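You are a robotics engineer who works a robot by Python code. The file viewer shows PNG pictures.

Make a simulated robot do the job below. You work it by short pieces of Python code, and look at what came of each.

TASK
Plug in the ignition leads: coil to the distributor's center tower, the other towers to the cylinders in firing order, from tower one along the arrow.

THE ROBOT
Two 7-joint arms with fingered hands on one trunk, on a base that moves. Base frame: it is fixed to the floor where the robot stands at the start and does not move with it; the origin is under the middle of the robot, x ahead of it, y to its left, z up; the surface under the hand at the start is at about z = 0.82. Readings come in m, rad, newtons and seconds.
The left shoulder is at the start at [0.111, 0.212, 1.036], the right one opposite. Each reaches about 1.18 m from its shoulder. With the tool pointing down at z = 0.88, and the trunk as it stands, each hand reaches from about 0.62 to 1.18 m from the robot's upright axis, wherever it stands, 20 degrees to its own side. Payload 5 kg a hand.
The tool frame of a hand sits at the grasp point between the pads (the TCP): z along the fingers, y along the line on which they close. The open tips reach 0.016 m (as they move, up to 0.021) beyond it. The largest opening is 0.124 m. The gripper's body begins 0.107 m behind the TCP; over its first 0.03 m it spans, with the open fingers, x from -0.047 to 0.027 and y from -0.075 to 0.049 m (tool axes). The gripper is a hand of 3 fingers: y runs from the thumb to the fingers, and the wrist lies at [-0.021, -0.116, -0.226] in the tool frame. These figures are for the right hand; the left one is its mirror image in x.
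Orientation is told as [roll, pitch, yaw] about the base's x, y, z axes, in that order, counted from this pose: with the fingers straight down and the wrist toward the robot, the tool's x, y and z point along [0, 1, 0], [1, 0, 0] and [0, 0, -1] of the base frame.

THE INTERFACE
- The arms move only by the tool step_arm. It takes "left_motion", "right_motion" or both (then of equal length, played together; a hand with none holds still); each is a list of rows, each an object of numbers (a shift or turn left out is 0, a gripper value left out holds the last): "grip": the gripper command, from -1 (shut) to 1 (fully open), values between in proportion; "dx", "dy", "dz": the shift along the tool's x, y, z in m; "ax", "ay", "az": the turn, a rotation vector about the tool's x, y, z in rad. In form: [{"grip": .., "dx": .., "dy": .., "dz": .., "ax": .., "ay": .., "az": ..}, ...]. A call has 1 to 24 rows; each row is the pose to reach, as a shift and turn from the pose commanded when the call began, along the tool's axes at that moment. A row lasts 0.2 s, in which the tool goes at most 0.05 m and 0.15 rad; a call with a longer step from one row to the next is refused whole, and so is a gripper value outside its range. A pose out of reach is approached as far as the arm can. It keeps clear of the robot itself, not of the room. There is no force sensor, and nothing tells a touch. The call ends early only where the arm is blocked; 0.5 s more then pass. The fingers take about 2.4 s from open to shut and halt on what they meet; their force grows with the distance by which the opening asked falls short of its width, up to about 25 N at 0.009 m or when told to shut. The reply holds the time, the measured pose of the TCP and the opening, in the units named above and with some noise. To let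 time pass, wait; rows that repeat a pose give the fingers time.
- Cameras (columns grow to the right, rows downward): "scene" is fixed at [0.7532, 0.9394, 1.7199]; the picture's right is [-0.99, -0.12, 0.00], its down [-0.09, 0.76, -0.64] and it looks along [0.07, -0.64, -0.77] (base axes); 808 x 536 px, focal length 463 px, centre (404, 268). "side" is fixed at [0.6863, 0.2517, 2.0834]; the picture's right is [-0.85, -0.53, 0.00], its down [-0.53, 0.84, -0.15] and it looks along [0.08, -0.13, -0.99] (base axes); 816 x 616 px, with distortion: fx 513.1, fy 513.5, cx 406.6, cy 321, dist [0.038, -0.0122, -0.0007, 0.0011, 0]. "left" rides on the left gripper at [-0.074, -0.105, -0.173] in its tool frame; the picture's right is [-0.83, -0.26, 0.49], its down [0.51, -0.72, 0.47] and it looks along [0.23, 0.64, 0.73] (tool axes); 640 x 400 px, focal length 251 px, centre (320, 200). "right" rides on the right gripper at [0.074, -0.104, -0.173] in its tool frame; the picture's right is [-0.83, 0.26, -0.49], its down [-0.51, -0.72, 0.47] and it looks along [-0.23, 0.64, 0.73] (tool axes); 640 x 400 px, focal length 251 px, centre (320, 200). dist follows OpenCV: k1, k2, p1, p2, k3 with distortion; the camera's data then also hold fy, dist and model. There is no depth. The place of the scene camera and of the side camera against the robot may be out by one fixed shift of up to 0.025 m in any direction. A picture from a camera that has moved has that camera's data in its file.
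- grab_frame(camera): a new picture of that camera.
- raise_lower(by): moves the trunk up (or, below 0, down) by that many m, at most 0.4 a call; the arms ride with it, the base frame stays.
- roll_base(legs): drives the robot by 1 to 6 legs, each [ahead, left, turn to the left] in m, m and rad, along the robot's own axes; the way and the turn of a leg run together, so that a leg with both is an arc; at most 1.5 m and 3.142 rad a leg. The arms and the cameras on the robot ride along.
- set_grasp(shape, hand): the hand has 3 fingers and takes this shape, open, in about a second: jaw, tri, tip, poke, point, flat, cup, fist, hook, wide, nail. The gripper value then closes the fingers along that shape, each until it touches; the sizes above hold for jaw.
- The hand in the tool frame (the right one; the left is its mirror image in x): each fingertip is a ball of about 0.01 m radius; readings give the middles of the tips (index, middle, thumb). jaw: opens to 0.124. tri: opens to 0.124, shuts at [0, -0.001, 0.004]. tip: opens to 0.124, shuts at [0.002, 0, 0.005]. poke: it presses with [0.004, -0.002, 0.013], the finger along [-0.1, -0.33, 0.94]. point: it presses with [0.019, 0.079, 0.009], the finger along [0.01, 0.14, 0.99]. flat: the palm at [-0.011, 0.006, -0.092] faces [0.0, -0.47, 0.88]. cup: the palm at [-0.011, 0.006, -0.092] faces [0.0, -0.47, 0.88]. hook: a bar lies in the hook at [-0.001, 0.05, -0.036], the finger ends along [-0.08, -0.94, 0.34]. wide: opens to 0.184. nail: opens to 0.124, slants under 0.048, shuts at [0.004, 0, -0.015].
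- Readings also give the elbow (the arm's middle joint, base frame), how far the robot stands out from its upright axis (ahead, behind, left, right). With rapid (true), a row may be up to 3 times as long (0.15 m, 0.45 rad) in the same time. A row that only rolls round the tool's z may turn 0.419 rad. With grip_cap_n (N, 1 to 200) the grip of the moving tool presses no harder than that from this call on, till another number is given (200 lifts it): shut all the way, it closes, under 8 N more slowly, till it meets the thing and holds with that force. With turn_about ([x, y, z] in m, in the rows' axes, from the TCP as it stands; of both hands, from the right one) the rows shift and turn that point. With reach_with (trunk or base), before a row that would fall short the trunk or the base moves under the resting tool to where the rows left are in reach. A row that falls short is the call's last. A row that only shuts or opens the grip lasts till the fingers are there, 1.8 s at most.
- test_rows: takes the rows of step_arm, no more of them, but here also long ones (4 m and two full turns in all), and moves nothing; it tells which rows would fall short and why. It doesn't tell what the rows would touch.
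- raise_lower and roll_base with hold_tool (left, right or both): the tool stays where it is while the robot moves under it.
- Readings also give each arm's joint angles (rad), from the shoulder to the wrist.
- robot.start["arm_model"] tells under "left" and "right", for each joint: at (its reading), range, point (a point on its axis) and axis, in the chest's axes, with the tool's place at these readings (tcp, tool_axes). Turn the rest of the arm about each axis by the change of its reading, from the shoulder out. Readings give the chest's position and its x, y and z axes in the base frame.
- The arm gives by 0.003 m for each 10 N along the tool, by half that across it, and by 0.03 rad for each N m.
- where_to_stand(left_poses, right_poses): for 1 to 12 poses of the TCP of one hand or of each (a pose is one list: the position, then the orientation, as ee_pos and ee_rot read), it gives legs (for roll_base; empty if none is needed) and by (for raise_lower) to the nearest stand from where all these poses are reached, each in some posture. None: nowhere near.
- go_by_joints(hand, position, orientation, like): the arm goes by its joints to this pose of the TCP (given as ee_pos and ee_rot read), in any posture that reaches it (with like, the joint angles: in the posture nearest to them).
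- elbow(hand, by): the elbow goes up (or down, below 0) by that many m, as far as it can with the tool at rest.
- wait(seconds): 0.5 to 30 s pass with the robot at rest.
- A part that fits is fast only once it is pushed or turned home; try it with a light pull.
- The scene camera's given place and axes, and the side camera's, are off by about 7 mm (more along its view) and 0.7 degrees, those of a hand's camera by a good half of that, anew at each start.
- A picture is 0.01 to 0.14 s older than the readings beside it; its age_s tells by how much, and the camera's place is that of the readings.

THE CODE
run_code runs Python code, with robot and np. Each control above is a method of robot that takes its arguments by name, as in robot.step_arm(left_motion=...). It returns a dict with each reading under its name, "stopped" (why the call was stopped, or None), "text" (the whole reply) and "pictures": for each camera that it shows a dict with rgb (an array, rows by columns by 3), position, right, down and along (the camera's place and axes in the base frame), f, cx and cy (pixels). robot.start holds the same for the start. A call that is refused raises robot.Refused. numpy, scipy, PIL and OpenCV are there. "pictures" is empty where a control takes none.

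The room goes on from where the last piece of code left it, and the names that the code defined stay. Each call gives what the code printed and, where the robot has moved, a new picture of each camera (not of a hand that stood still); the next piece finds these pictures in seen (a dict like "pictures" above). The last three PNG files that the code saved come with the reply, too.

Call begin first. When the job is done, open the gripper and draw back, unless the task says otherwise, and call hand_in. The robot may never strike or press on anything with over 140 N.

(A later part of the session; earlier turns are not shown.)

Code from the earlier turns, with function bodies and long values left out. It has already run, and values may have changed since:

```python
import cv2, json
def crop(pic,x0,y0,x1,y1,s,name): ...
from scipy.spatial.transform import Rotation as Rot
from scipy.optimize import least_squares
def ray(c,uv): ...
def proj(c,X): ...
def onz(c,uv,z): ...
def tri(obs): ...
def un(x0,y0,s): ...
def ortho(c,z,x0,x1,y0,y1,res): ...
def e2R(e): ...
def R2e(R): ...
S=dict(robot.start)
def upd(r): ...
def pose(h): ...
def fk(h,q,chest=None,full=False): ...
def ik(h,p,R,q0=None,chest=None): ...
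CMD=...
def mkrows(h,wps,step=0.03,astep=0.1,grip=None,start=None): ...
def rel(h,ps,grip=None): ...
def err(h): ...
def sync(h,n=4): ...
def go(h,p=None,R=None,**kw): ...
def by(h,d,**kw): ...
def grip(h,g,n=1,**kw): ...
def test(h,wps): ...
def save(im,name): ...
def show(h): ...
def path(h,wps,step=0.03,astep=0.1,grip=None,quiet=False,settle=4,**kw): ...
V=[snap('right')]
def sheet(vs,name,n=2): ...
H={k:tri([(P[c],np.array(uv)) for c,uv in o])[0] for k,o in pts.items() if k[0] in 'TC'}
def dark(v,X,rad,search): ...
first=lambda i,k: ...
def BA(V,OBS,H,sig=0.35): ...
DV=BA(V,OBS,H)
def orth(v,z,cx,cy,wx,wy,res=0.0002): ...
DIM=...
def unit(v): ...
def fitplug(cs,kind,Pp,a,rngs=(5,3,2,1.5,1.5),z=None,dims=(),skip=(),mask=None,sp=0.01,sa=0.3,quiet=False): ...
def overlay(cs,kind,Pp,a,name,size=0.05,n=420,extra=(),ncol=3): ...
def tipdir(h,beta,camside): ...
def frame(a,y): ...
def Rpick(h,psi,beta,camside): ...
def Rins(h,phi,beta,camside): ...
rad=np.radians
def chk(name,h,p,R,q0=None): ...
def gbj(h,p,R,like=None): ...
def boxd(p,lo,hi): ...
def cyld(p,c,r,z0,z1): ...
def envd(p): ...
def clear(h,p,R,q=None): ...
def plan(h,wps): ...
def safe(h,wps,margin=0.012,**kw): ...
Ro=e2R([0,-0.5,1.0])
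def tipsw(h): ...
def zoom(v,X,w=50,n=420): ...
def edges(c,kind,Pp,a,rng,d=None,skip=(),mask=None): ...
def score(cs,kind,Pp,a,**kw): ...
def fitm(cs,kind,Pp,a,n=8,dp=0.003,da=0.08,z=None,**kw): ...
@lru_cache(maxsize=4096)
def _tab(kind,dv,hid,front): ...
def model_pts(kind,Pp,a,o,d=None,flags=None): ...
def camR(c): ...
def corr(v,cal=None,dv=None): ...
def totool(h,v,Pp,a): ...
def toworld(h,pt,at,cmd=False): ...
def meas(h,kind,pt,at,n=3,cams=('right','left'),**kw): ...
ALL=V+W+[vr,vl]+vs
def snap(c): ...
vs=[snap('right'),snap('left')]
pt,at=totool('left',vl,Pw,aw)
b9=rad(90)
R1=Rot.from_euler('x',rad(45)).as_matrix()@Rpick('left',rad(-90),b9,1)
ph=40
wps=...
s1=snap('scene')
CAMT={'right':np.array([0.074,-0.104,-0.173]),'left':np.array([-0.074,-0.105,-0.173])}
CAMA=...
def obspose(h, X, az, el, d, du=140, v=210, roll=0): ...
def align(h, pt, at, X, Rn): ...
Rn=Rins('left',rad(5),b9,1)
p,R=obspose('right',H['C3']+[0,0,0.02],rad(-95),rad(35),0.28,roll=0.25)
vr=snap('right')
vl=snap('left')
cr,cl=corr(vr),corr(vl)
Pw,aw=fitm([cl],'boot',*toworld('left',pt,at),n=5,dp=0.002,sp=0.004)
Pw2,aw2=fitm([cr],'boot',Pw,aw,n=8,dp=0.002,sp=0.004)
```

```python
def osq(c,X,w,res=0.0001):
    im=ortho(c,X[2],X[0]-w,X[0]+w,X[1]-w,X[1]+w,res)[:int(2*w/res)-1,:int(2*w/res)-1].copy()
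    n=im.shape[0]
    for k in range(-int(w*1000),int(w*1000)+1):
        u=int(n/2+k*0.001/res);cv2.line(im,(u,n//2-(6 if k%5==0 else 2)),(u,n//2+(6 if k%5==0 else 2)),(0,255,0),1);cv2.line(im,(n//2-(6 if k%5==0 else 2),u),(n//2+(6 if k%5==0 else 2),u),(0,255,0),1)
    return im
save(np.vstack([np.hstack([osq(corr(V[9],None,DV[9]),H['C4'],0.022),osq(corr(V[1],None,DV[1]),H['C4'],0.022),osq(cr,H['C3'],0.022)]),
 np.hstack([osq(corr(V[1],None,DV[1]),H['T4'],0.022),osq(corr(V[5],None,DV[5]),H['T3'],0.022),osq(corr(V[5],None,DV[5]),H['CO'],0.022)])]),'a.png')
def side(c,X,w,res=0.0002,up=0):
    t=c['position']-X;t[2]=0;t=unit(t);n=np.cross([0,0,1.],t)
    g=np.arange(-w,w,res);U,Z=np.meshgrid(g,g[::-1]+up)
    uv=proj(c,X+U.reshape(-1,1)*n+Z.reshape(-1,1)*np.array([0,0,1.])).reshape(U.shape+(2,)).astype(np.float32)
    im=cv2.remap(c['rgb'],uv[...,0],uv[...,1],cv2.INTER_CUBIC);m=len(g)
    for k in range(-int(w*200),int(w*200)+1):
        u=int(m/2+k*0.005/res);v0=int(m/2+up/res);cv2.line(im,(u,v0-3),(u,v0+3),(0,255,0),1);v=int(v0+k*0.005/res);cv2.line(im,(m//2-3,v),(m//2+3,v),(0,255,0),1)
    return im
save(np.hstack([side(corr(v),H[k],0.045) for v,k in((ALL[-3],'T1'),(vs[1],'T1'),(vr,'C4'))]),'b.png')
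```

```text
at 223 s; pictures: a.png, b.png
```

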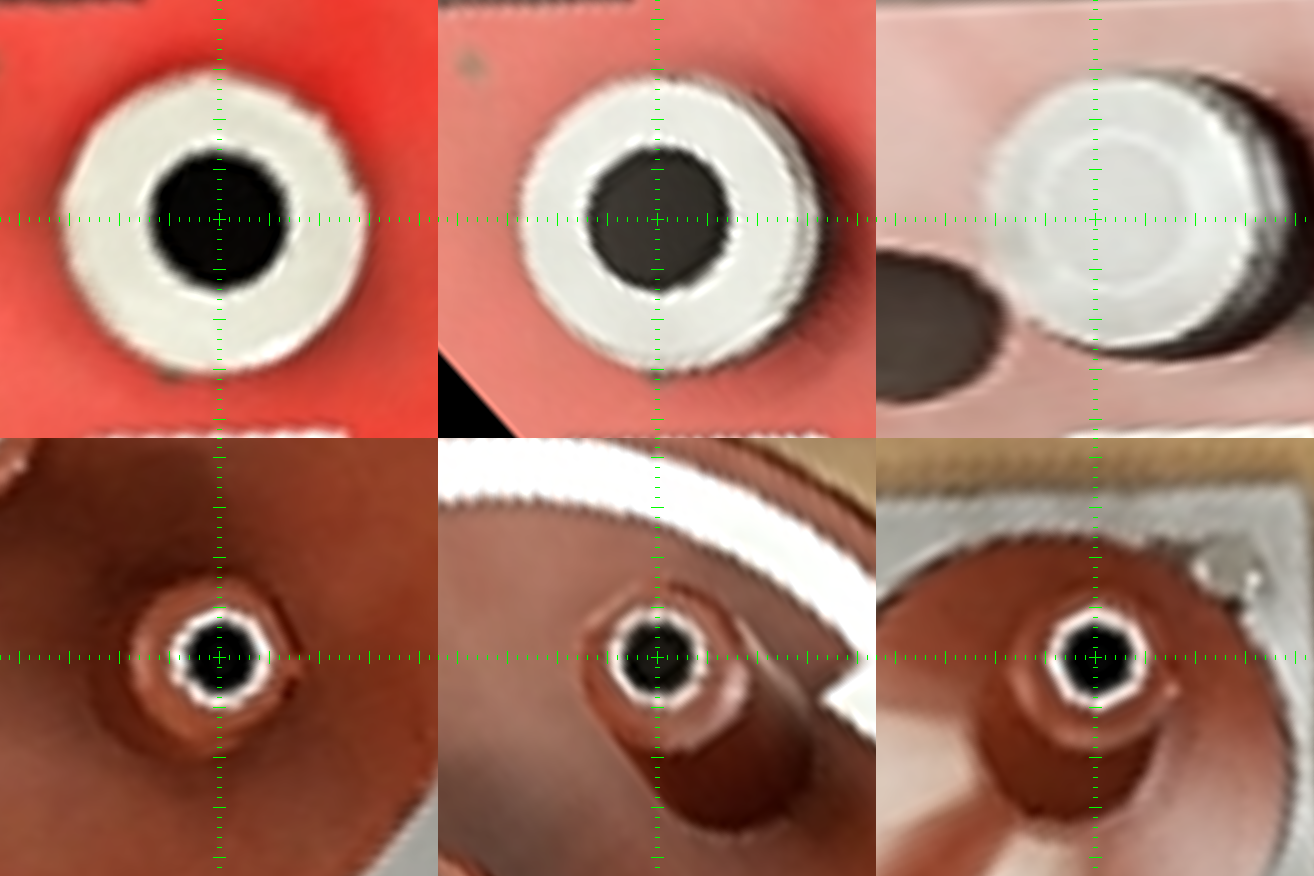

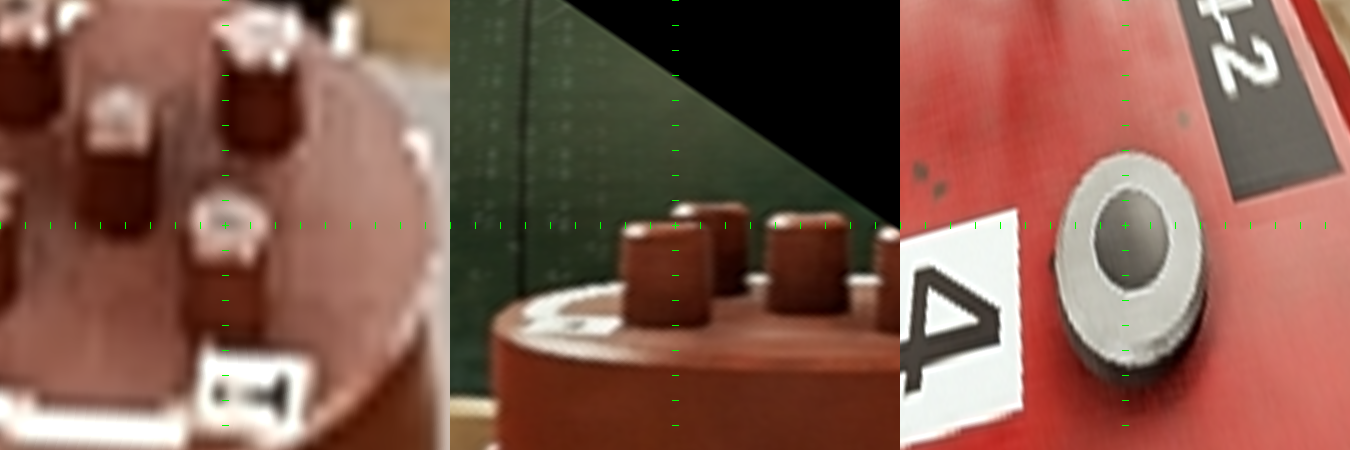

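```python
def ringshift(c,k,srch=0.004):
    X=H[k];w=0.024;res=0.0002;im=ortho(c,X[2],X[0]-w,X[0]+w,X[1]-w,X[1]+w,res).astype(np.float32);im=np.sqrt(im+8)*16
    gx=cv2.Sobel(im,cv2.CV_32F,1,0,ksize=3);gy=cv2.Sobel(im,cv2.CV_32F,0,1,ksize=3)
    t=c['position']-X;th0=np.arctan2(-t[0],-t[1]);n0=w/res
    cs=[(0.007,np.linspace(0,2*np.pi,48,endpoint=False),1.5),(0.0146,th0+np.pi+np.linspace(-1.6,1.6,32),1)] if k[0]=='C' and k!='CO' else [(0.0035,np.linspace(0,2*np.pi,32,endpoint=False),1),(0.005,np.linspace(0,2*np.pi,32,endpoint=False),0.7)]
    m=int(srch/res);D=np.arange(-m,m+1);sc=np.zeros((len(D),len(D)))
    for r,ths,wt in cs:
        for th in ths:
            g=np.sqrt(np.linalg.norm(gx*np.cos(th)+gy*np.sin(th),axis=2))
            sc+=wt*cv2.getRectSubPix(g.astype(np.float32),(len(D),len(D)),(float(n0+r/res*np.cos(th)),float(n0+r/res*np.sin(th))))
    sc=cv2.GaussianBlur(sc,(0,0),1.2);iy,ix=np.unravel_index(sc.argmax(),sc.shape)
    return np.array([-D[iy]*res,-D[ix]*res,0])
def reg(c,k,d=None):
    d=ringshift(c,k) if d is None else np.array(d)
    u=unit(H[k]+d-c['position']);v=unit(H[k]-c['position']);Rr=Rot.from_rotvec(np.cross(u,v)).as_matrix()
    c=dict(c)
    for n in('right','down','along'):c[n]=Rr@c[n]
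    print('reg',c['cam'],k,np.round(d*1000,1));return c
cr2=reg(cr,'C3');reg(cr,'C4')
Pw,aw=fitm([cr2,cl],'boot',[0.926,0.288,1.0106],[-0.07,-0.05,-1],n=8,dp=0.002,sp=0.004)
print('tip-hole',Pw+aw*0.04-H['C3'],totool('left',vl,Pw,aw))
overlay([cr2,cl],'boot',Pw,aw,'a.png',0.075,n=600,extra=[H['C3'],H['C2'],H['C4']])
```

```text
reg right C3 [ 0.8 -2.2  0. ]
reg right C4 [ 0.8 -2.2  0. ]
score 49.3 boot P [0.9283 0.2871 1.0106] a [-0.1348 -0.0463 -0.9898] sd [0.0001 0.0001 0.0001 0.0032 0.0036 0.0099] inl 62 / 81 {}
tip-hole [-0.0119 -0.0028  0.016 ] (array([-0.0339, -0.0009,  0.0018]), array([-0.9949, -0.0199, -0.0988]))
at 223 s; pictures: a.png
```

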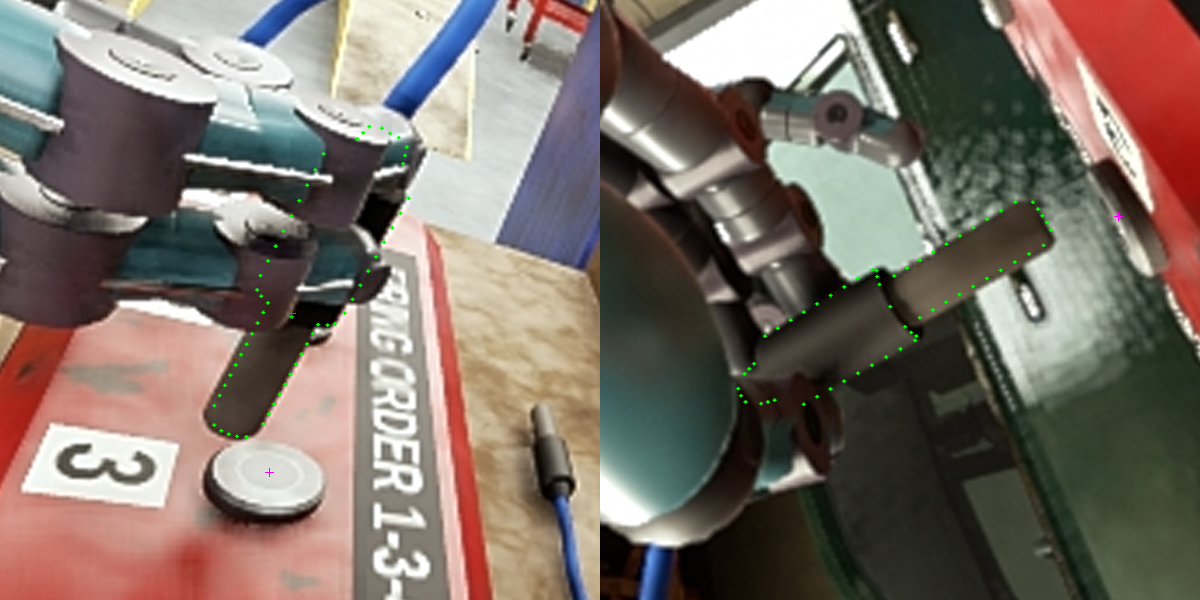

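```python
DN=np.array([0,0,-1.])
def correct(h,Pw,aw,X,gain=1.0,**kw):
    ax=np.cross(aw,DN);Rr=Rot.from_rotvec(unit(ax)*np.arcsin(np.linalg.norm(ax))*gain).as_matrix()
    p,R=CMD[h];pn=np.array(X)+Rr@(p-Pw)
    go(h,pn,Rr@R,step=0.008,astep=0.04,**kw);return np.array(X),Rr@aw
def look(h,kind,k,Pw,aw,n=4,own=True,size=0.06,d=None,**kw):
    o='right' if h=='left' else 'left'
    cs=[reg(corr(snap(o)),k,d)]+([corr(snap(h))] if own else [])
    Pw,aw=fitm(cs,kind,Pw,aw,n=n,dp=0.001,da=0.03,sp=0.003,**kw)
    print('tip-hole mm',np.round((Pw+aw*DIM[kind]['ls']-H[k])*1000,1),'face',np.round((Pw-H[k])*1000,1),'tool',*[np.round(x,4) for x in(pose(h)[1].T@(Pw-pose(h)[0]),pose(h)[1].T@aw)])
    overlay(cs,kind,Pw,aw,'a.png',size,n=500,extra=[H[k]]);return Pw,aw,cs
Pw,aw=correct('left',Pw,aw,H['C3']+[0,0,0.046])
Pw,aw,cs=look('left','boot','C3',Pw,aw)
```

```text
left at [0.9299 0.2888 1.0347] err mm [-0.2  0.3  1.2] rad [-0.     0.002  0.001] gap 0.0125 q [2.098, 1.162, -1.41, 1.854, -0.396, -0.129, 0.3]
reg right C3 [ 1.  -2.2  0. ]
score 45.2 boot P [0.9358 0.2909 1.0031] a [ 0.016  -0.0046 -0.9999] sd [0.0001 0.0001 0.0001 0.0041 0.0043 0.01  ] inl 56 / 67 {}
tip-hole mm [1.6 2.7 7.7] face [ 1.   2.9 48. ] tool [-0.032  -0.0022  0.0031] [-0.9968 -0.0131 -0.0786]
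at 224 s; pictures: scene, left, side, a.png
```

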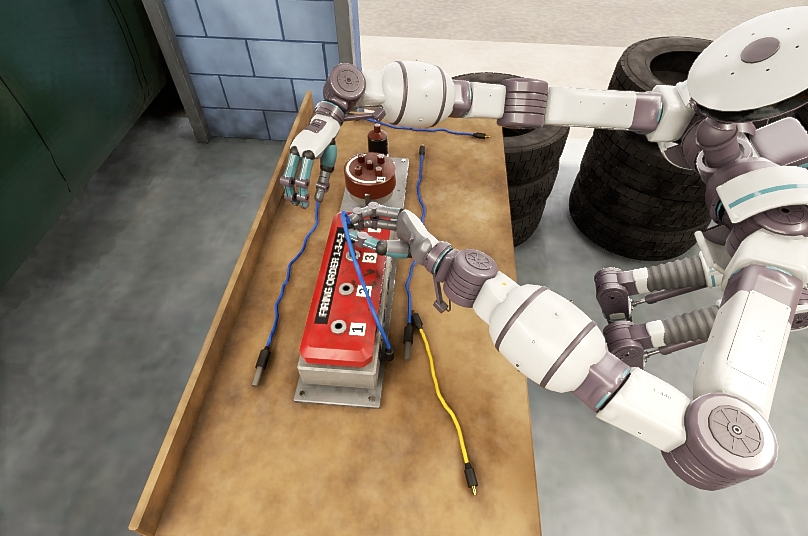

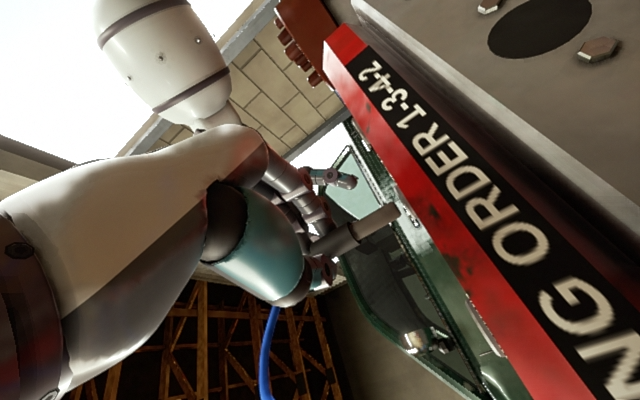

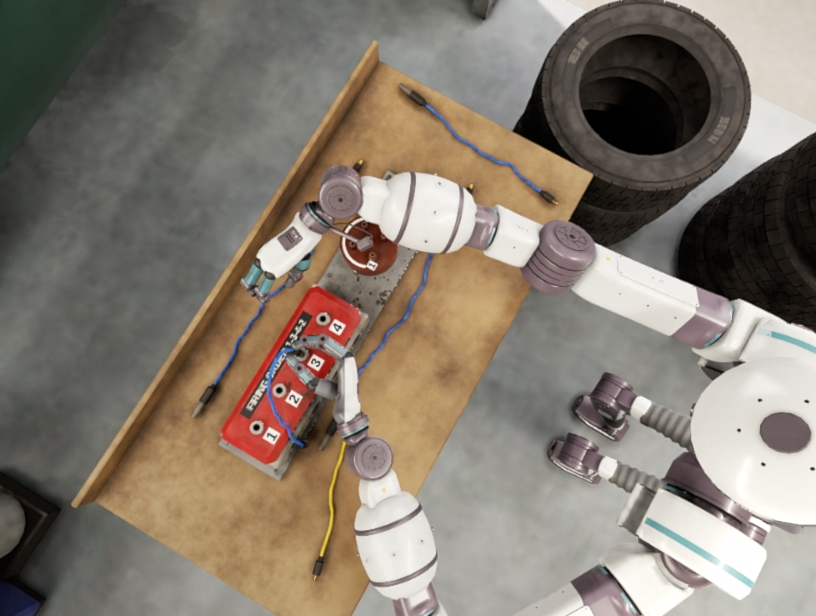

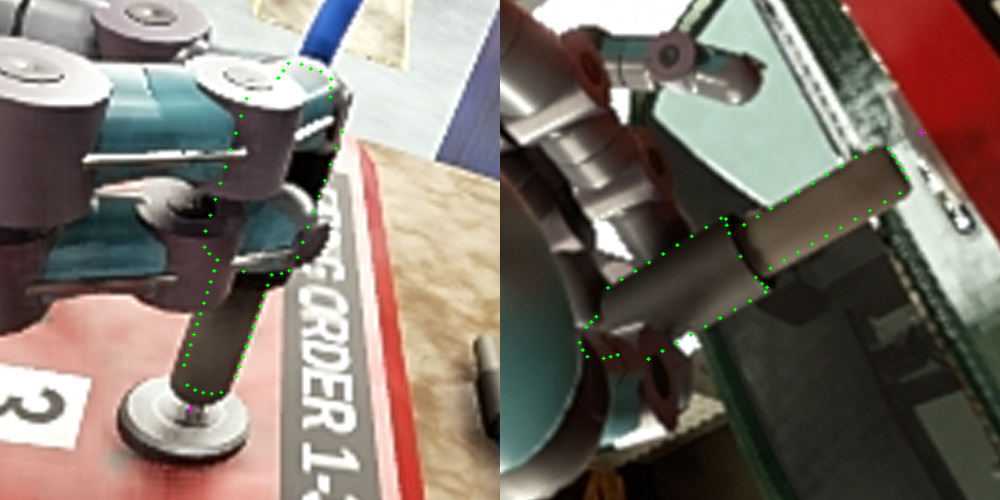

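```python
def fitplug(cs,kind,Pp,a,rngs=(5,3,2,1.5,1.5),z=None,dims=(),skip=(),mask=None,sp=0.01,sa=0.3,quiet=False,prior=None,ret=False):
    Pp=np.array(Pp,float);a=unit(a);d=DIM[kind];P0,a0=(Pp.copy(),a.copy()) if prior is None else prior
    fr=[i for i,c in enumerate(cs) if c.get('free',0)>0];off=np.zeros((len(cs),3))
    def sh(c,o):
        if not o.any():return c
        if c.get('_f') is None:c['_f']=np.sqrt(c['rgb'].astype(np.float32)+8)*16
        c=dict(c);c['position']=c['position']+o;return c
    for rng in rngs:
        E=[edges(sh(c,off[i]),kind,Pp,a,rng,d,tuple(skip)+tuple(c.get('skip',())),mask) for i,c in enumerate(cs)]
        EA=[(np.array([q[0] for q in e],int),np.array([q[1] for q in e]),np.array([q[2] for q in e]),np.array([q[3] for q in e]),fl) if e else None for e,fl in E]
        def unp(x):
            o=off.copy()
            for j,i in enumerate(fr):o[i]+=x[6+3*j:9+3*j]
            return Pp+x[:3],unit(a+x[3:6]),o
        def f(x):
            p_,a_,o=unp(x);r=[]
            for i,(c,e) in enumerate(zip(cs,EA)):
                if e is None:continue
                X=model_pts(kind,p_-o[i],a_,c['position'],d,e[4])[0];uv=proj(c,X)
                t=((uv[e[0]]-e[1])*e[2]).sum(1)*e[3]/0.35;k=max(1.2,rng)
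                r.append(np.sign(t)*k*np.sqrt(np.log1p((t/k)**2))*0.5)
            r+=[(p_-P0)/sp,(a_-a0)/sa,[x[3:6]@a*100]]+[o[i]/cs[i]['free'] for i in fr]
            if z is not None:r.append([(p_[2]-z)/0.0004,a_[2]/0.02])
            return np.concatenate(r)
        s=least_squares(f,np.zeros(6+3*len(fr)),x_scale=[1e-3]*3+[.03]*3+[1e-3]*3*len(fr),max_nfev=15)
        Pp,a,off=unp(s.x)
    c2=[sh(c,off[i]) for i,c in enumerate(cs)]
    if not quiet:
        sd=np.sqrt(np.diag(np.linalg.pinv(s.jac.T@s.jac)))
        print(kind,'P',Pp,'a',a,'sd mm',np.round(sd[:3]*1000,1),np.round(sd[3:6],3),'off',np.round(off[fr]*1000,1).tolist())
    return (Pp,a,c2) if ret else (Pp,a)
def fitm(cs,kind,Pp,a,n=8,dp=0.003,da=0.08,z=None,**kw):
    global CS
    rs=np.random.RandomState(0);best=None;pr=(np.array(Pp,float),unit(a))
    for i in range(n):
        p0=np.array(Pp,float)+(rs.randn(3)*dp if i else 0);a0=unit(unit(a)+(rs.randn(3)*da if i else 0))
        if z is not None:p0[2]=z;a0[2]=0
        args=dict(rngs=(6,4,2.5,1.5,1.5) if i%2==0 else (3.5,2.5,1.5,1.5),z=z,prior=pr,ret=True,**kw)
        p,a_,c2=fitplug(cs,kind,p0,a0,quiet=True,**args)
        s=sum(score([c],kind,p,a_,skip=tuple(kw.get('skip',()))+tuple(c.get('skip',())),mask=kw.get('mask')) for c in c2)
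        if best is None or s>best[0]:best=(s,p0,a0,args)
    print('score %.1f'%best[0],end=' ')
    p,a_,CS=fitplug(cs,kind,best[1],best[2],**best[3]);return p,a_
def look(h,kind,k,Pw,aw,n=6,own=True,size=0.06,d=None,oskip=(),hskip=(),more=(),sp=0.003,sa=0.1,**kw):
    o='right' if h=='left' else 'left'
    cs=[dict(reg(corr(snap(o)),k,d),skip=oskip)]+list(more)+([dict(corr(snap(h)),free=0.0015,skip=hskip)] if own else [])
    Pw,aw=fitm(cs,kind,Pw,aw,n=n,dp=0.001,da=0.03,sp=sp,sa=sa,**kw)
    print('tip-hole mm',np.round((Pw+aw*DIM[kind]['ls']-H[k])*1000,1),'face',np.round((Pw-H[k])*1000,1),'tool',*[np.round(x,4) for x in(pose(h)[1].T@(Pw-pose(h)[0]),pose(h)[1].T@aw)])
    overlay(CS,kind,Pw,aw,'a.png',size,n=450,extra=[H[k]]);return Pw,aw,cs
Pw,aw,cs=look('left','boot','C3',H['C3']+[0,0,0.046],DN,oskip=('body','taper','end'))
```

```text
reg right C3 [ 1.  -2.2  0. ]
score 45.3 boot P [0.9358 0.2884 1.0009] a [ 0.0021  0.0019 -1.    ] sd mm [0.3 1.1 0.9] [0.013 0.009 0.01 ] off [[-1.0, -1.9, -2.4]]
tip-hole mm [1.1 0.5 5.5] face [ 1.   0.4 45.8] tool [-0.0343  0.0002  0.0026] [-0.9956 -0.0207 -0.0918]
at 224 s; pictures: a.png
```

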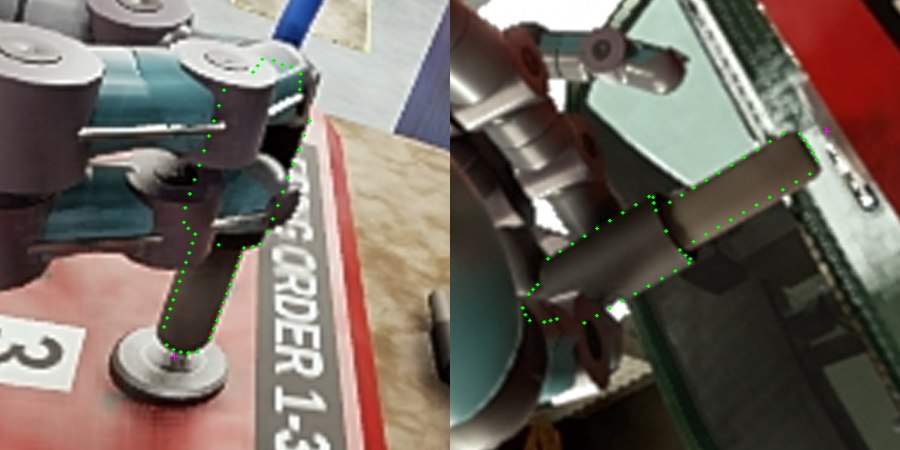

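```python
def descend(h,steps,lim=0.003,dxy=(0,0),watch=None):
    z0=err(h)[0][2];ims=[]
    for i,s in enumerate(steps):
        by(h,[dxy[0] if i==0 else 0,dxy[1] if i==0 else 0,-s],step=0.003,quiet=True,settle=3)
        e=err(h);print('  z %.4f'%pose(h)[0][2],'err',np.round(e[0]*1000,1),np.round(e[1],3),'gap',S[h+'_finger_gap'],np.round(np.array(S[h+'_fingertips'])[:,0]*1000,1))
        if watch is not None:ims.append(zoom(snap('right' if h=='left' else 'left'),watch,45,260))
        if e[0][2]>lim:break
    if ims:
        n=min(5,len(ims))
        while len(ims)%n:ims.append(ims[0]*0)
        save(np.vstack([np.hstack(ims[i:i+n]) for i in range(0,len(ims),n)]),'b.png')
descend('left',[0.003,0.003,0.003,0.003,0.005],dxy=(-0.001,-0.0004),watch=H['C3']+[0,0,0.015])
```

```text
z 1.0307 err [ 0.9 -0.7  0.2] [-0.     0.002  0.001] gap 0.0125 [-12.9  12.4   1.2]
  z 1.0286 err [ 1.4 -0.5  1.1] [-0.     0.002  0.001] gap 0.0125 [-12.9  12.4   1.2]
  z 1.0255 err [1.  0.8 1. ] [-0.     0.002  0.001] gap 0.0125 [-12.9  12.4   1.2]
  z 1.0209 err [ 0.8 -0.1 -0.6] [-0.     0.002  0.001] gap 0.0125 [-12.9  12.4   1.2]
  z 1.0163 err [ 0.9 -0.  -0.2] [-0.     0.002  0.001] gap 0.0125 [-12.9  12.4   1.2]
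at 230 s; pictures: scene, left, side, b.png
```

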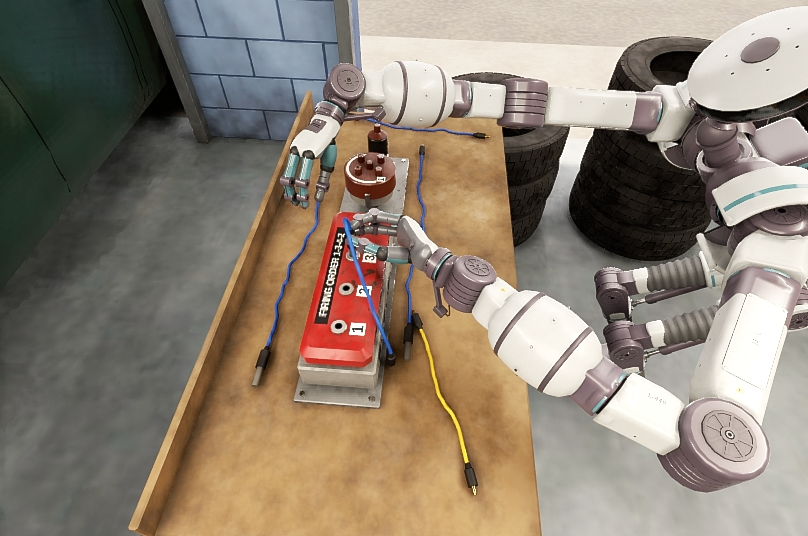

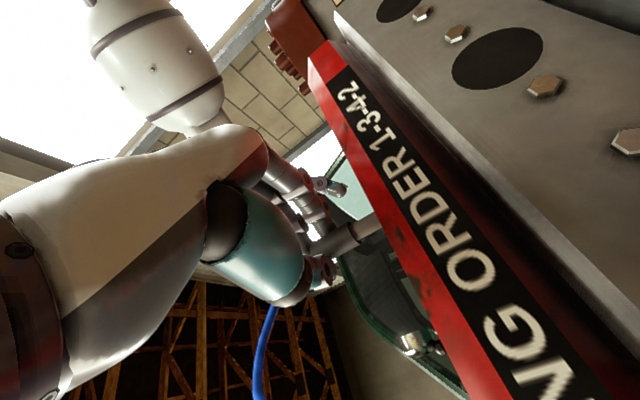

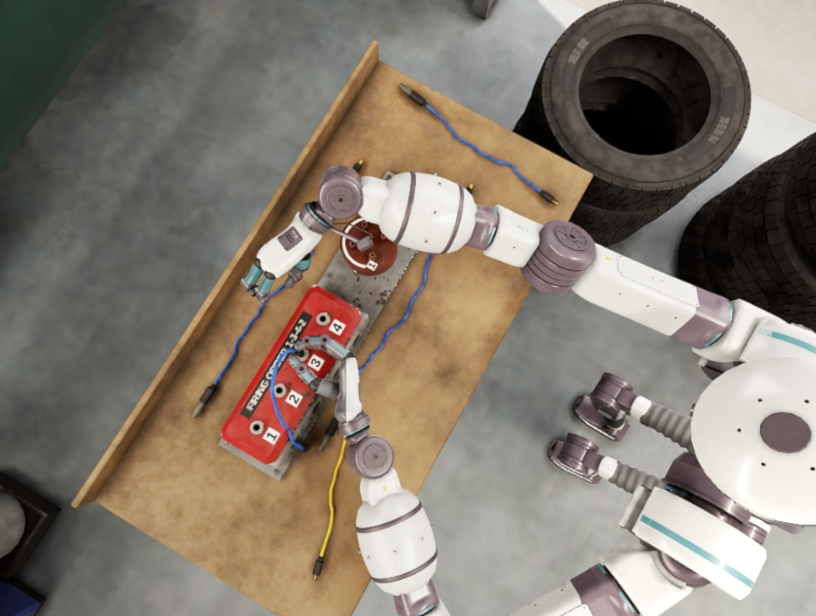

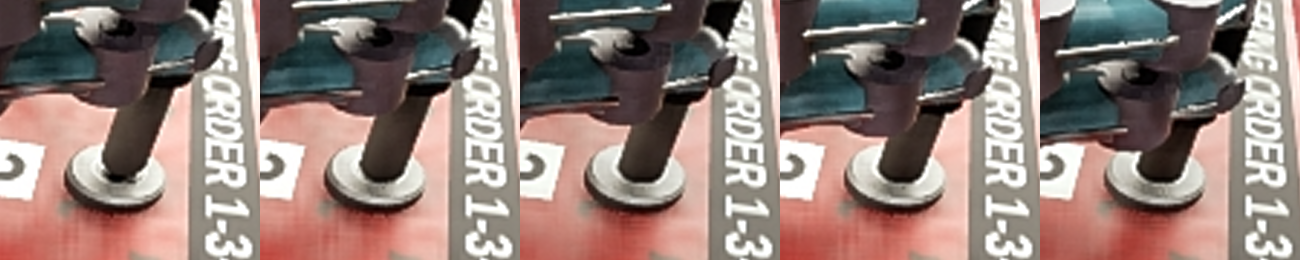

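```python
upd(robot.step_arm(left_motion=[{'grip':-1}]*2,grip_cap_n=25))
descend('left',[0.005,0.005,0.005,0.004,0.003,0.003,0.002,0.002,0.002,0.002],watch=H['C3']+[0,0,0.015])
```

```text
z 1.0139 err [ 1.5 -1.1  2.4] [-0.     0.001  0.001] gap 0.012 [-12.5  12.8   1.2]
  z 1.0093 err [ 1.  -0.4  2.8] [-0.     0.001  0.001] gap 0.012 [-12.5  12.8   1.9]
  z 1.0069 err [-0.4  0.1  5.4] [-0.003 -0.002  0.001] gap 0.0116 [-12.5  12.8   1.9]
at 234 s; pictures: scene, left, side, b.png
```

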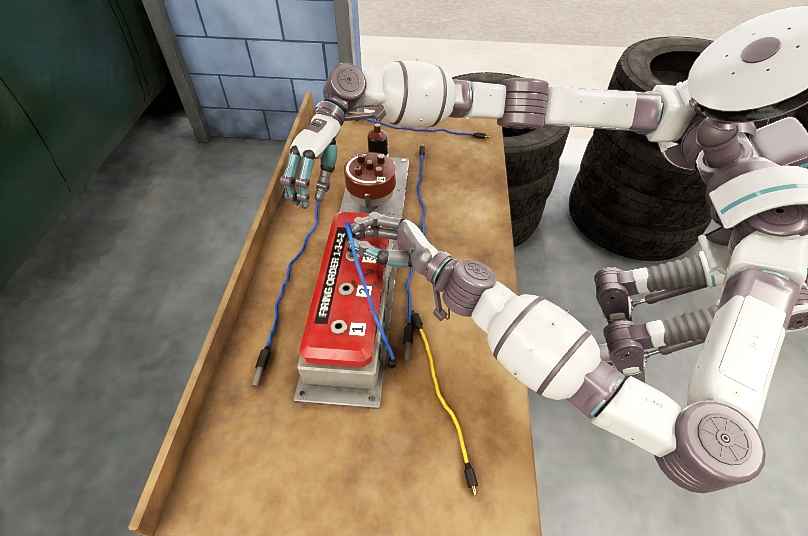

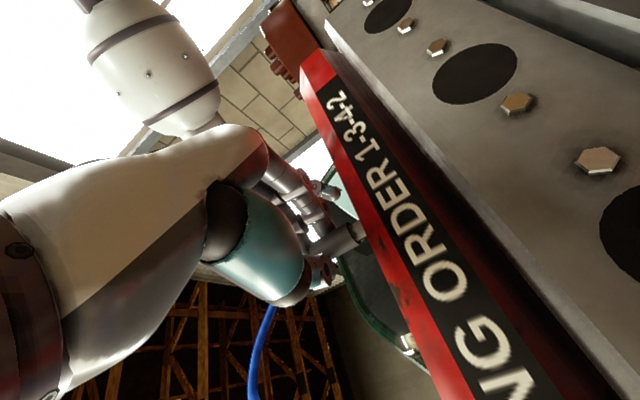

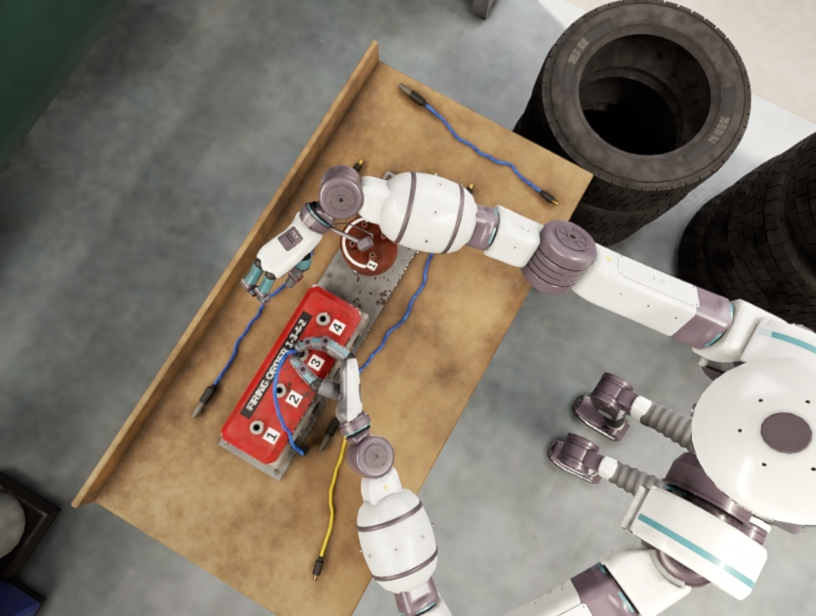

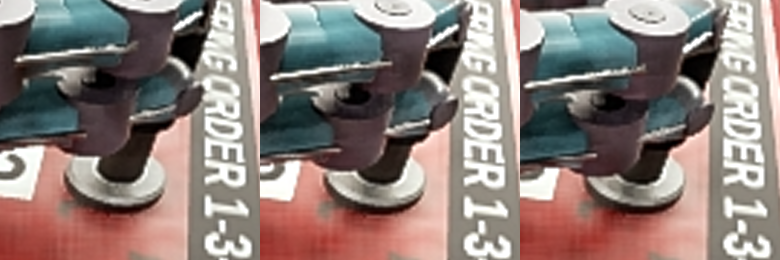

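```python
def st(h,t=''):
    e=err(h);print(t,'pos',pose(h)[0],'err',np.round(e[0]*1000,1),np.round(e[1],3),'gap',S[h+'_finger_gap'],'fkz %.4f'%fk(h,S[h+'_joint angles'])[0][2])
upd(robot.wait(seconds=1.5));st('left','wait')
for d in([0.001,0,0],[-0.002,0,0],[0.001,0.001,0],[0,-0.002,0],[0,0.001,0]):
    by('left',d,quiet=True);st('left',str(d))
vr=snap('right');vl=snap('left');save(np.hstack([zoom(vr,H['C3']+[0,0,0.03],60,500),zoom(vl,H['C3']+[0,0,0.03],60,500)]),'a.png')
```

```text
wait pos [0.9287 0.2882 1.0068] err [-0.4  0.1  5.3] [-0.003 -0.002  0.001] gap 0.0116 fkz 1.0065
[0.001, 0, 0] pos [0.9302 0.2883 1.0047] err [0.1 0.2 3.2] [-0.003 -0.002  0.001] gap 0.0116 fkz 1.0065
[-0.002, 0, 0] pos [0.9291 0.2884 1.0059] err [1.  0.3 4.4] [-0.003 -0.002  0.001] gap 0.0116 fkz 1.0050
[0.001, 0.001, 0] pos [0.9289 0.2902 1.0062] err [-0.2  1.1  4.7] [-0.004 -0.004 -0.002] gap 0.0116 fkz 1.0062
[0, -0.002, 0] pos [0.9294 0.2883 1.0056] err [0.3 1.2 4.1] [-0.002 -0.003  0.   ] gap 0.0116 fkz 1.0052
[0, 0.001, 0] pos [0.9289 0.2883 1.0056] err [-0.2  0.2  4.1] [-0.002 -0.003  0.   ] gap 0.0116 fkz 1.0053
at 241 s; pictures: scene, side, a.png
```

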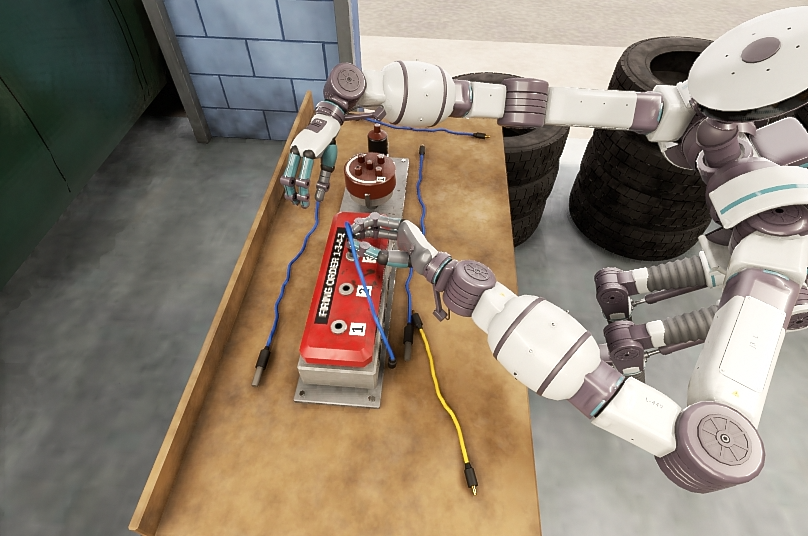

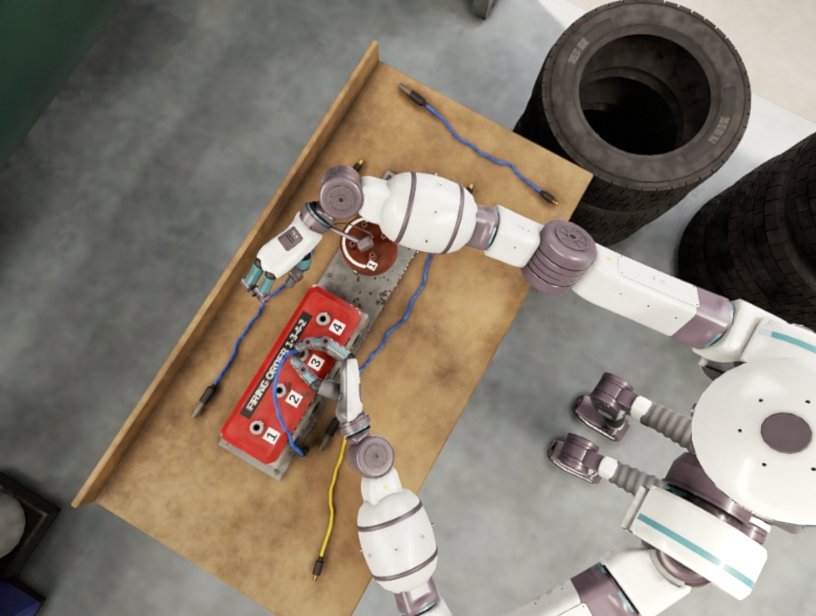

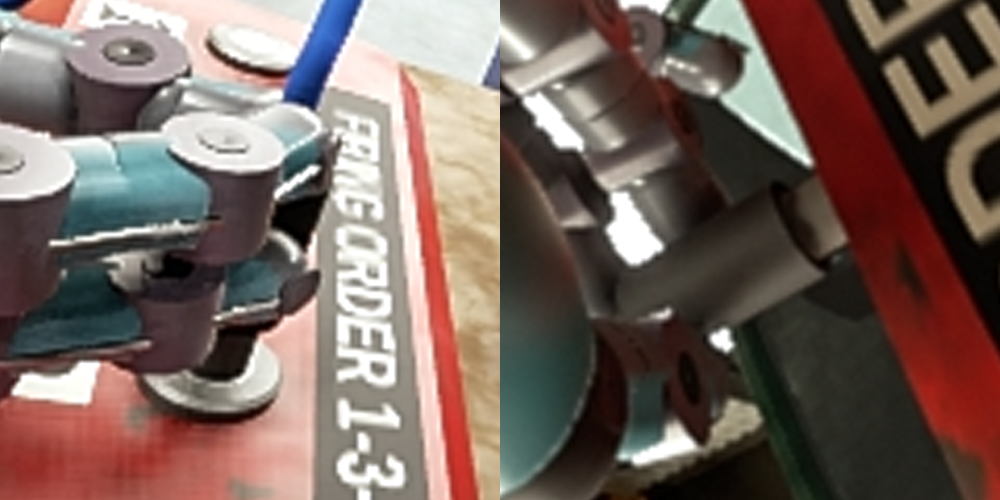

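```python
descend('left',[0.002]*10,lim=0.0072,watch=H['C3']+[0,0,0.015])
vl2=snap('left');save(np.hstack([vl['rgb'][180:300,280:400],vl2['rgb'][180:300,280:400]]).repeat(4,0).repeat(4,1),'a.png')
```

```text
z 1.0052 err [-1.5 -0.8  5.7] [-0.002 -0.005  0.001] gap 0.0115 [-12.5  14.3   2.4]
  z 1.0047 err [-1.2 -1.1  7.2] [-0.005 -0.007  0.002] gap 0.0115 [-12.5  14.3   2.4]
at 243 s; pictures: scene, side, b.png, a.png
```

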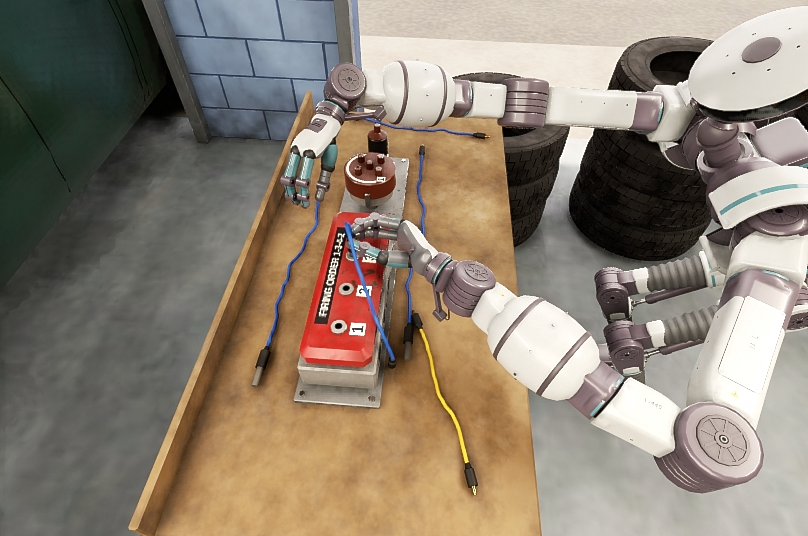

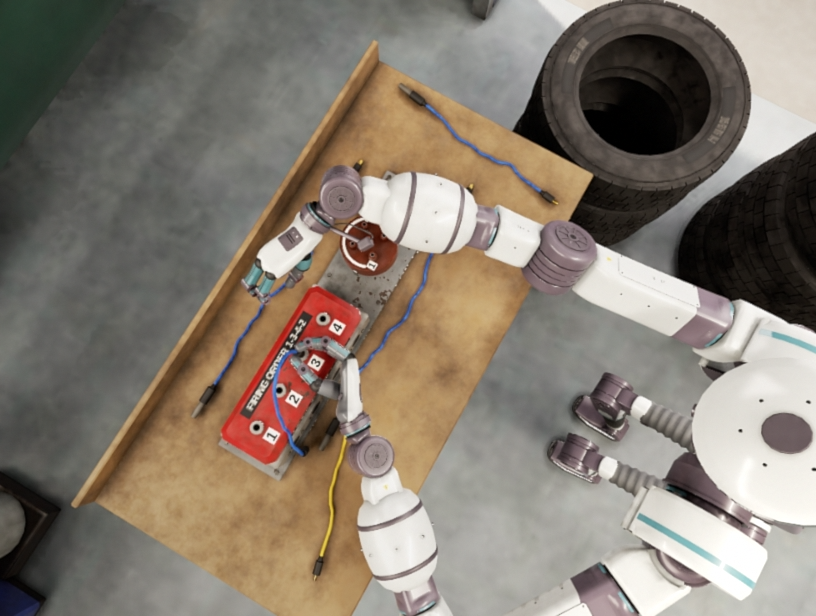

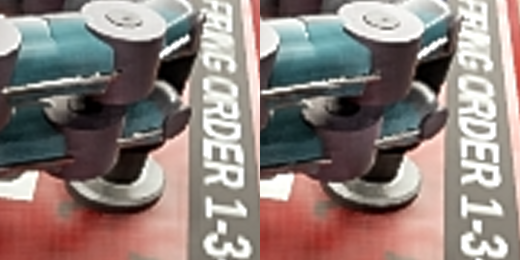

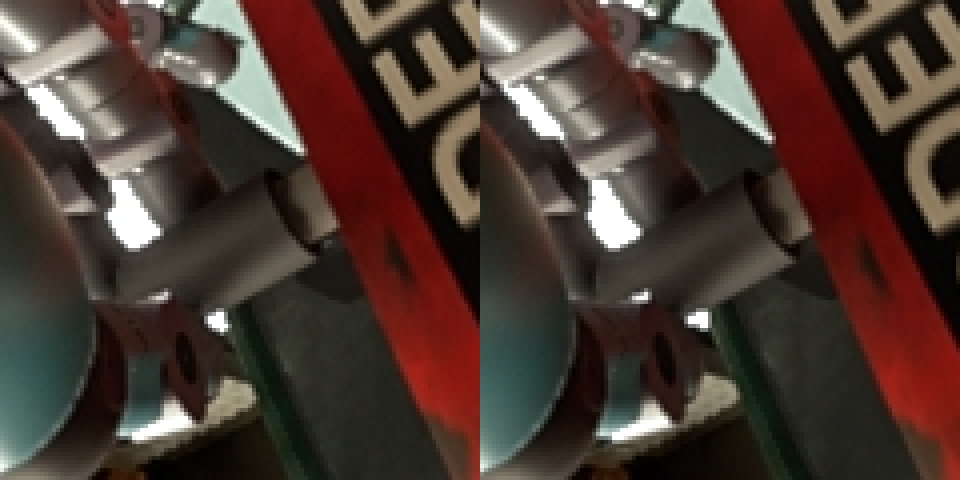

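```python
descend('left',[-0.003,-0.002,-0.002,-0.002,-0.002,-0.002],lim=1,watch=H['C3']+[0,0,0.015])
```

```text
z 1.0049 err [-1.4 -0.9  4.4] [-0.001 -0.003 -0.001] gap 0.0115 [-12.5  14.3   2.4]
  z 1.0052 err [-1.4 -0.9  2.7] [-0.    -0.002 -0.001] gap 0.0115 [-12.5  12.8   2.4]
  z 1.0051 err [0.4 0.9 0.6] [-0.     0.002  0.001] gap 0.0115 [-12.5  12.8   0.5]
  z 1.0054 err [ 0.4  1.  -1.1] [-0.001  0.006 -0.001] gap 0.0113 [-12.5  12.8   0.5]
  z 1.0047 err [ 0.1  0.5 -3.8] [-0.001  0.006 -0.001] gap 0.0113 [-12.5  12.8   0.5]
  z 1.0098 err [-0.1  0.7 -0.7] [-0.001  0.006 -0.001] gap 0.0112 [-12.5  12.8   0.5]
at 248 s; pictures: scene, left, side, b.png
```

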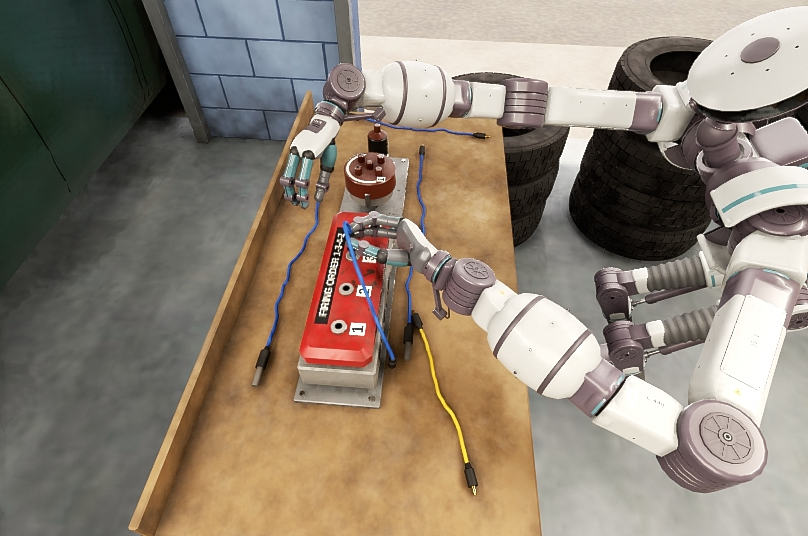

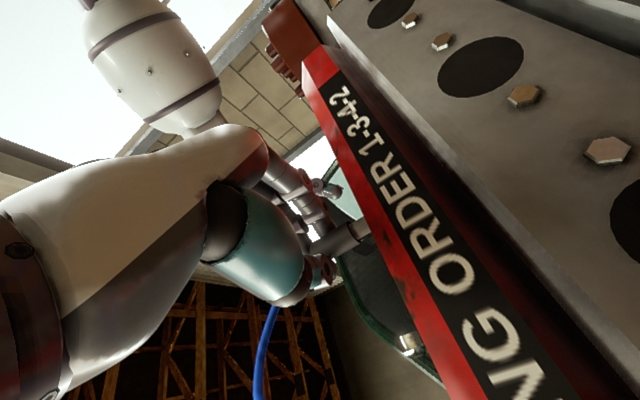

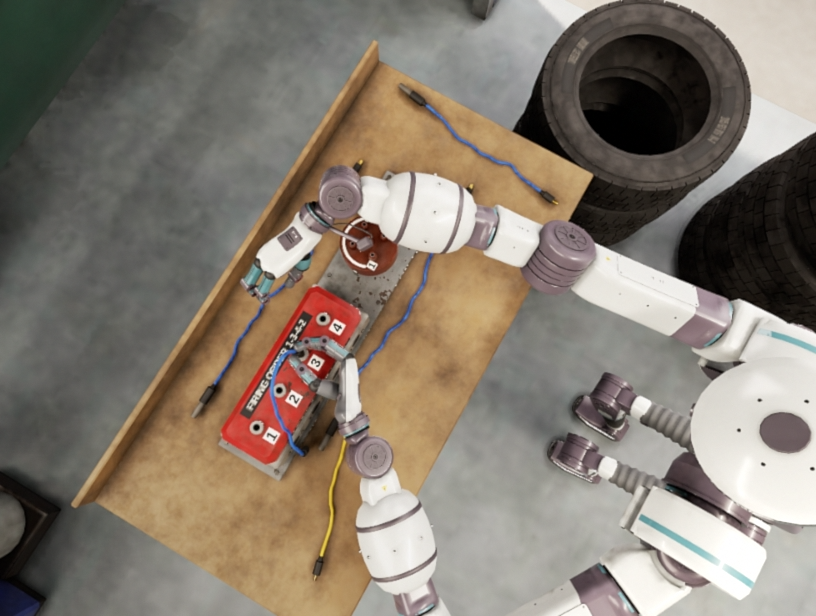

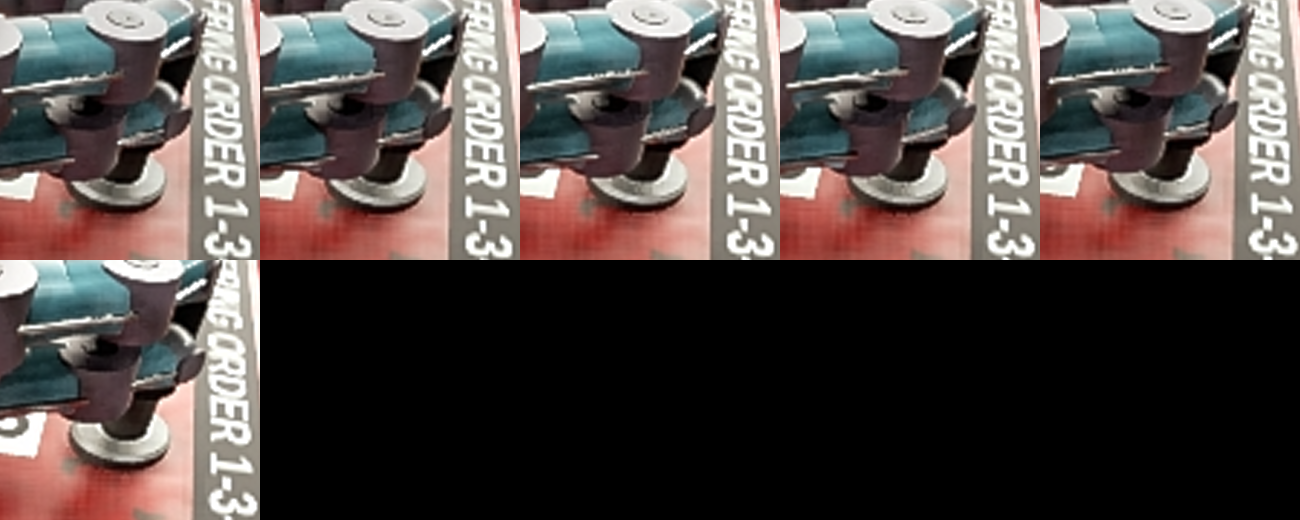

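```python
def fine(h,steps,lim=0.007):
    for s in steps:
        by(h,[0,0,-s],quiet=True,settle=2);e=err(h);c=snap(h)
        print('cmd %.4f z %.4f fk %.4f'%(CMD[h][0][2],pose(h)[0][2],fk(h,S[h+'_joint angles'])[0][2]),np.round(e[0]*1000,1),np.round(e[1],3))
        if e[0][2]>lim:break
fine('left',[-0.002,-0.003,-0.003]+[0.0015]*16,0.0065)
```

```text
cmd 1.0125 z 1.0117 fk 1.0135 [ 0.6  0.6 -0.8] [-0.001  0.008 -0.001]
cmd 1.0155 z 1.0155 fk 1.0170 [-0.1  0.7  0. ] [-0.001  0.002 -0.001]
cmd 1.0185 z 1.0193 fk 1.0194 [-0.2  1.2  0.8] [-0.001  0.002 -0.001]
cmd 1.0170 z 1.0162 fk 1.0190 [-0.1  0.3 -0.8] [-0.001  0.002 -0.001]
cmd 1.0155 z 1.0164 fk 1.0172 [-1.5  0.8  0.9] [-0.001  0.002 -0.001]
cmd 1.0140 z 1.0140 fk 1.0152 [-0.   1.1  0. ] [-0.001  0.002 -0.001]
cmd 1.0125 z 1.0139 fk 1.0150 [-0.5  1.4  1.4] [-0.001  0.002 -0.001]
cmd 1.0110 z 1.0133 fk 1.0134 [-1.   1.1  2.3] [-0.001 -0.    -0.001]
cmd 1.0095 z 1.0124 fk 1.0133 [ 0.2 -0.8  2.9] [-0.    -0.002  0.   ]
cmd 1.0080 z 1.0098 fk 1.0078 [-0.6 -0.5  1.8] [-0. -0.  0.]
cmd 1.0065 z 1.0095 fk 1.0090 [-0.7 -0.5  3. ] [-0.    -0.002  0.   ]
cmd 1.0050 z 1.0077 fk 1.0081 [-0.8 -0.3  2.7] [-0.    -0.002  0.   ]
cmd 1.0035 z 1.0067 fk 1.0072 [-0.3  0.1  3.2] [-0.    -0.002  0.   ]
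cmd 1.0020 z 1.0065 fk 1.0063 [-0.2  0.2  4.5] [-0.002 -0.002  0.   ]
cmd 1.0005 z 1.0055 fk 1.0065 [ 0.2 -0.4  5. ] [-0.002 -0.003  0.   ]
cmd 0.9990 z 1.0052 fk 1.0043 [ 0.2 -0.5  6.2] [-0.002 -0.005  0.001]
cmd 0.9975 z 1.0052 fk 1.0045 [-0.1  0.3  7.7] [-0.002 -0.007 -0.   ]
at 261 s; pictures: scene, left, side
```

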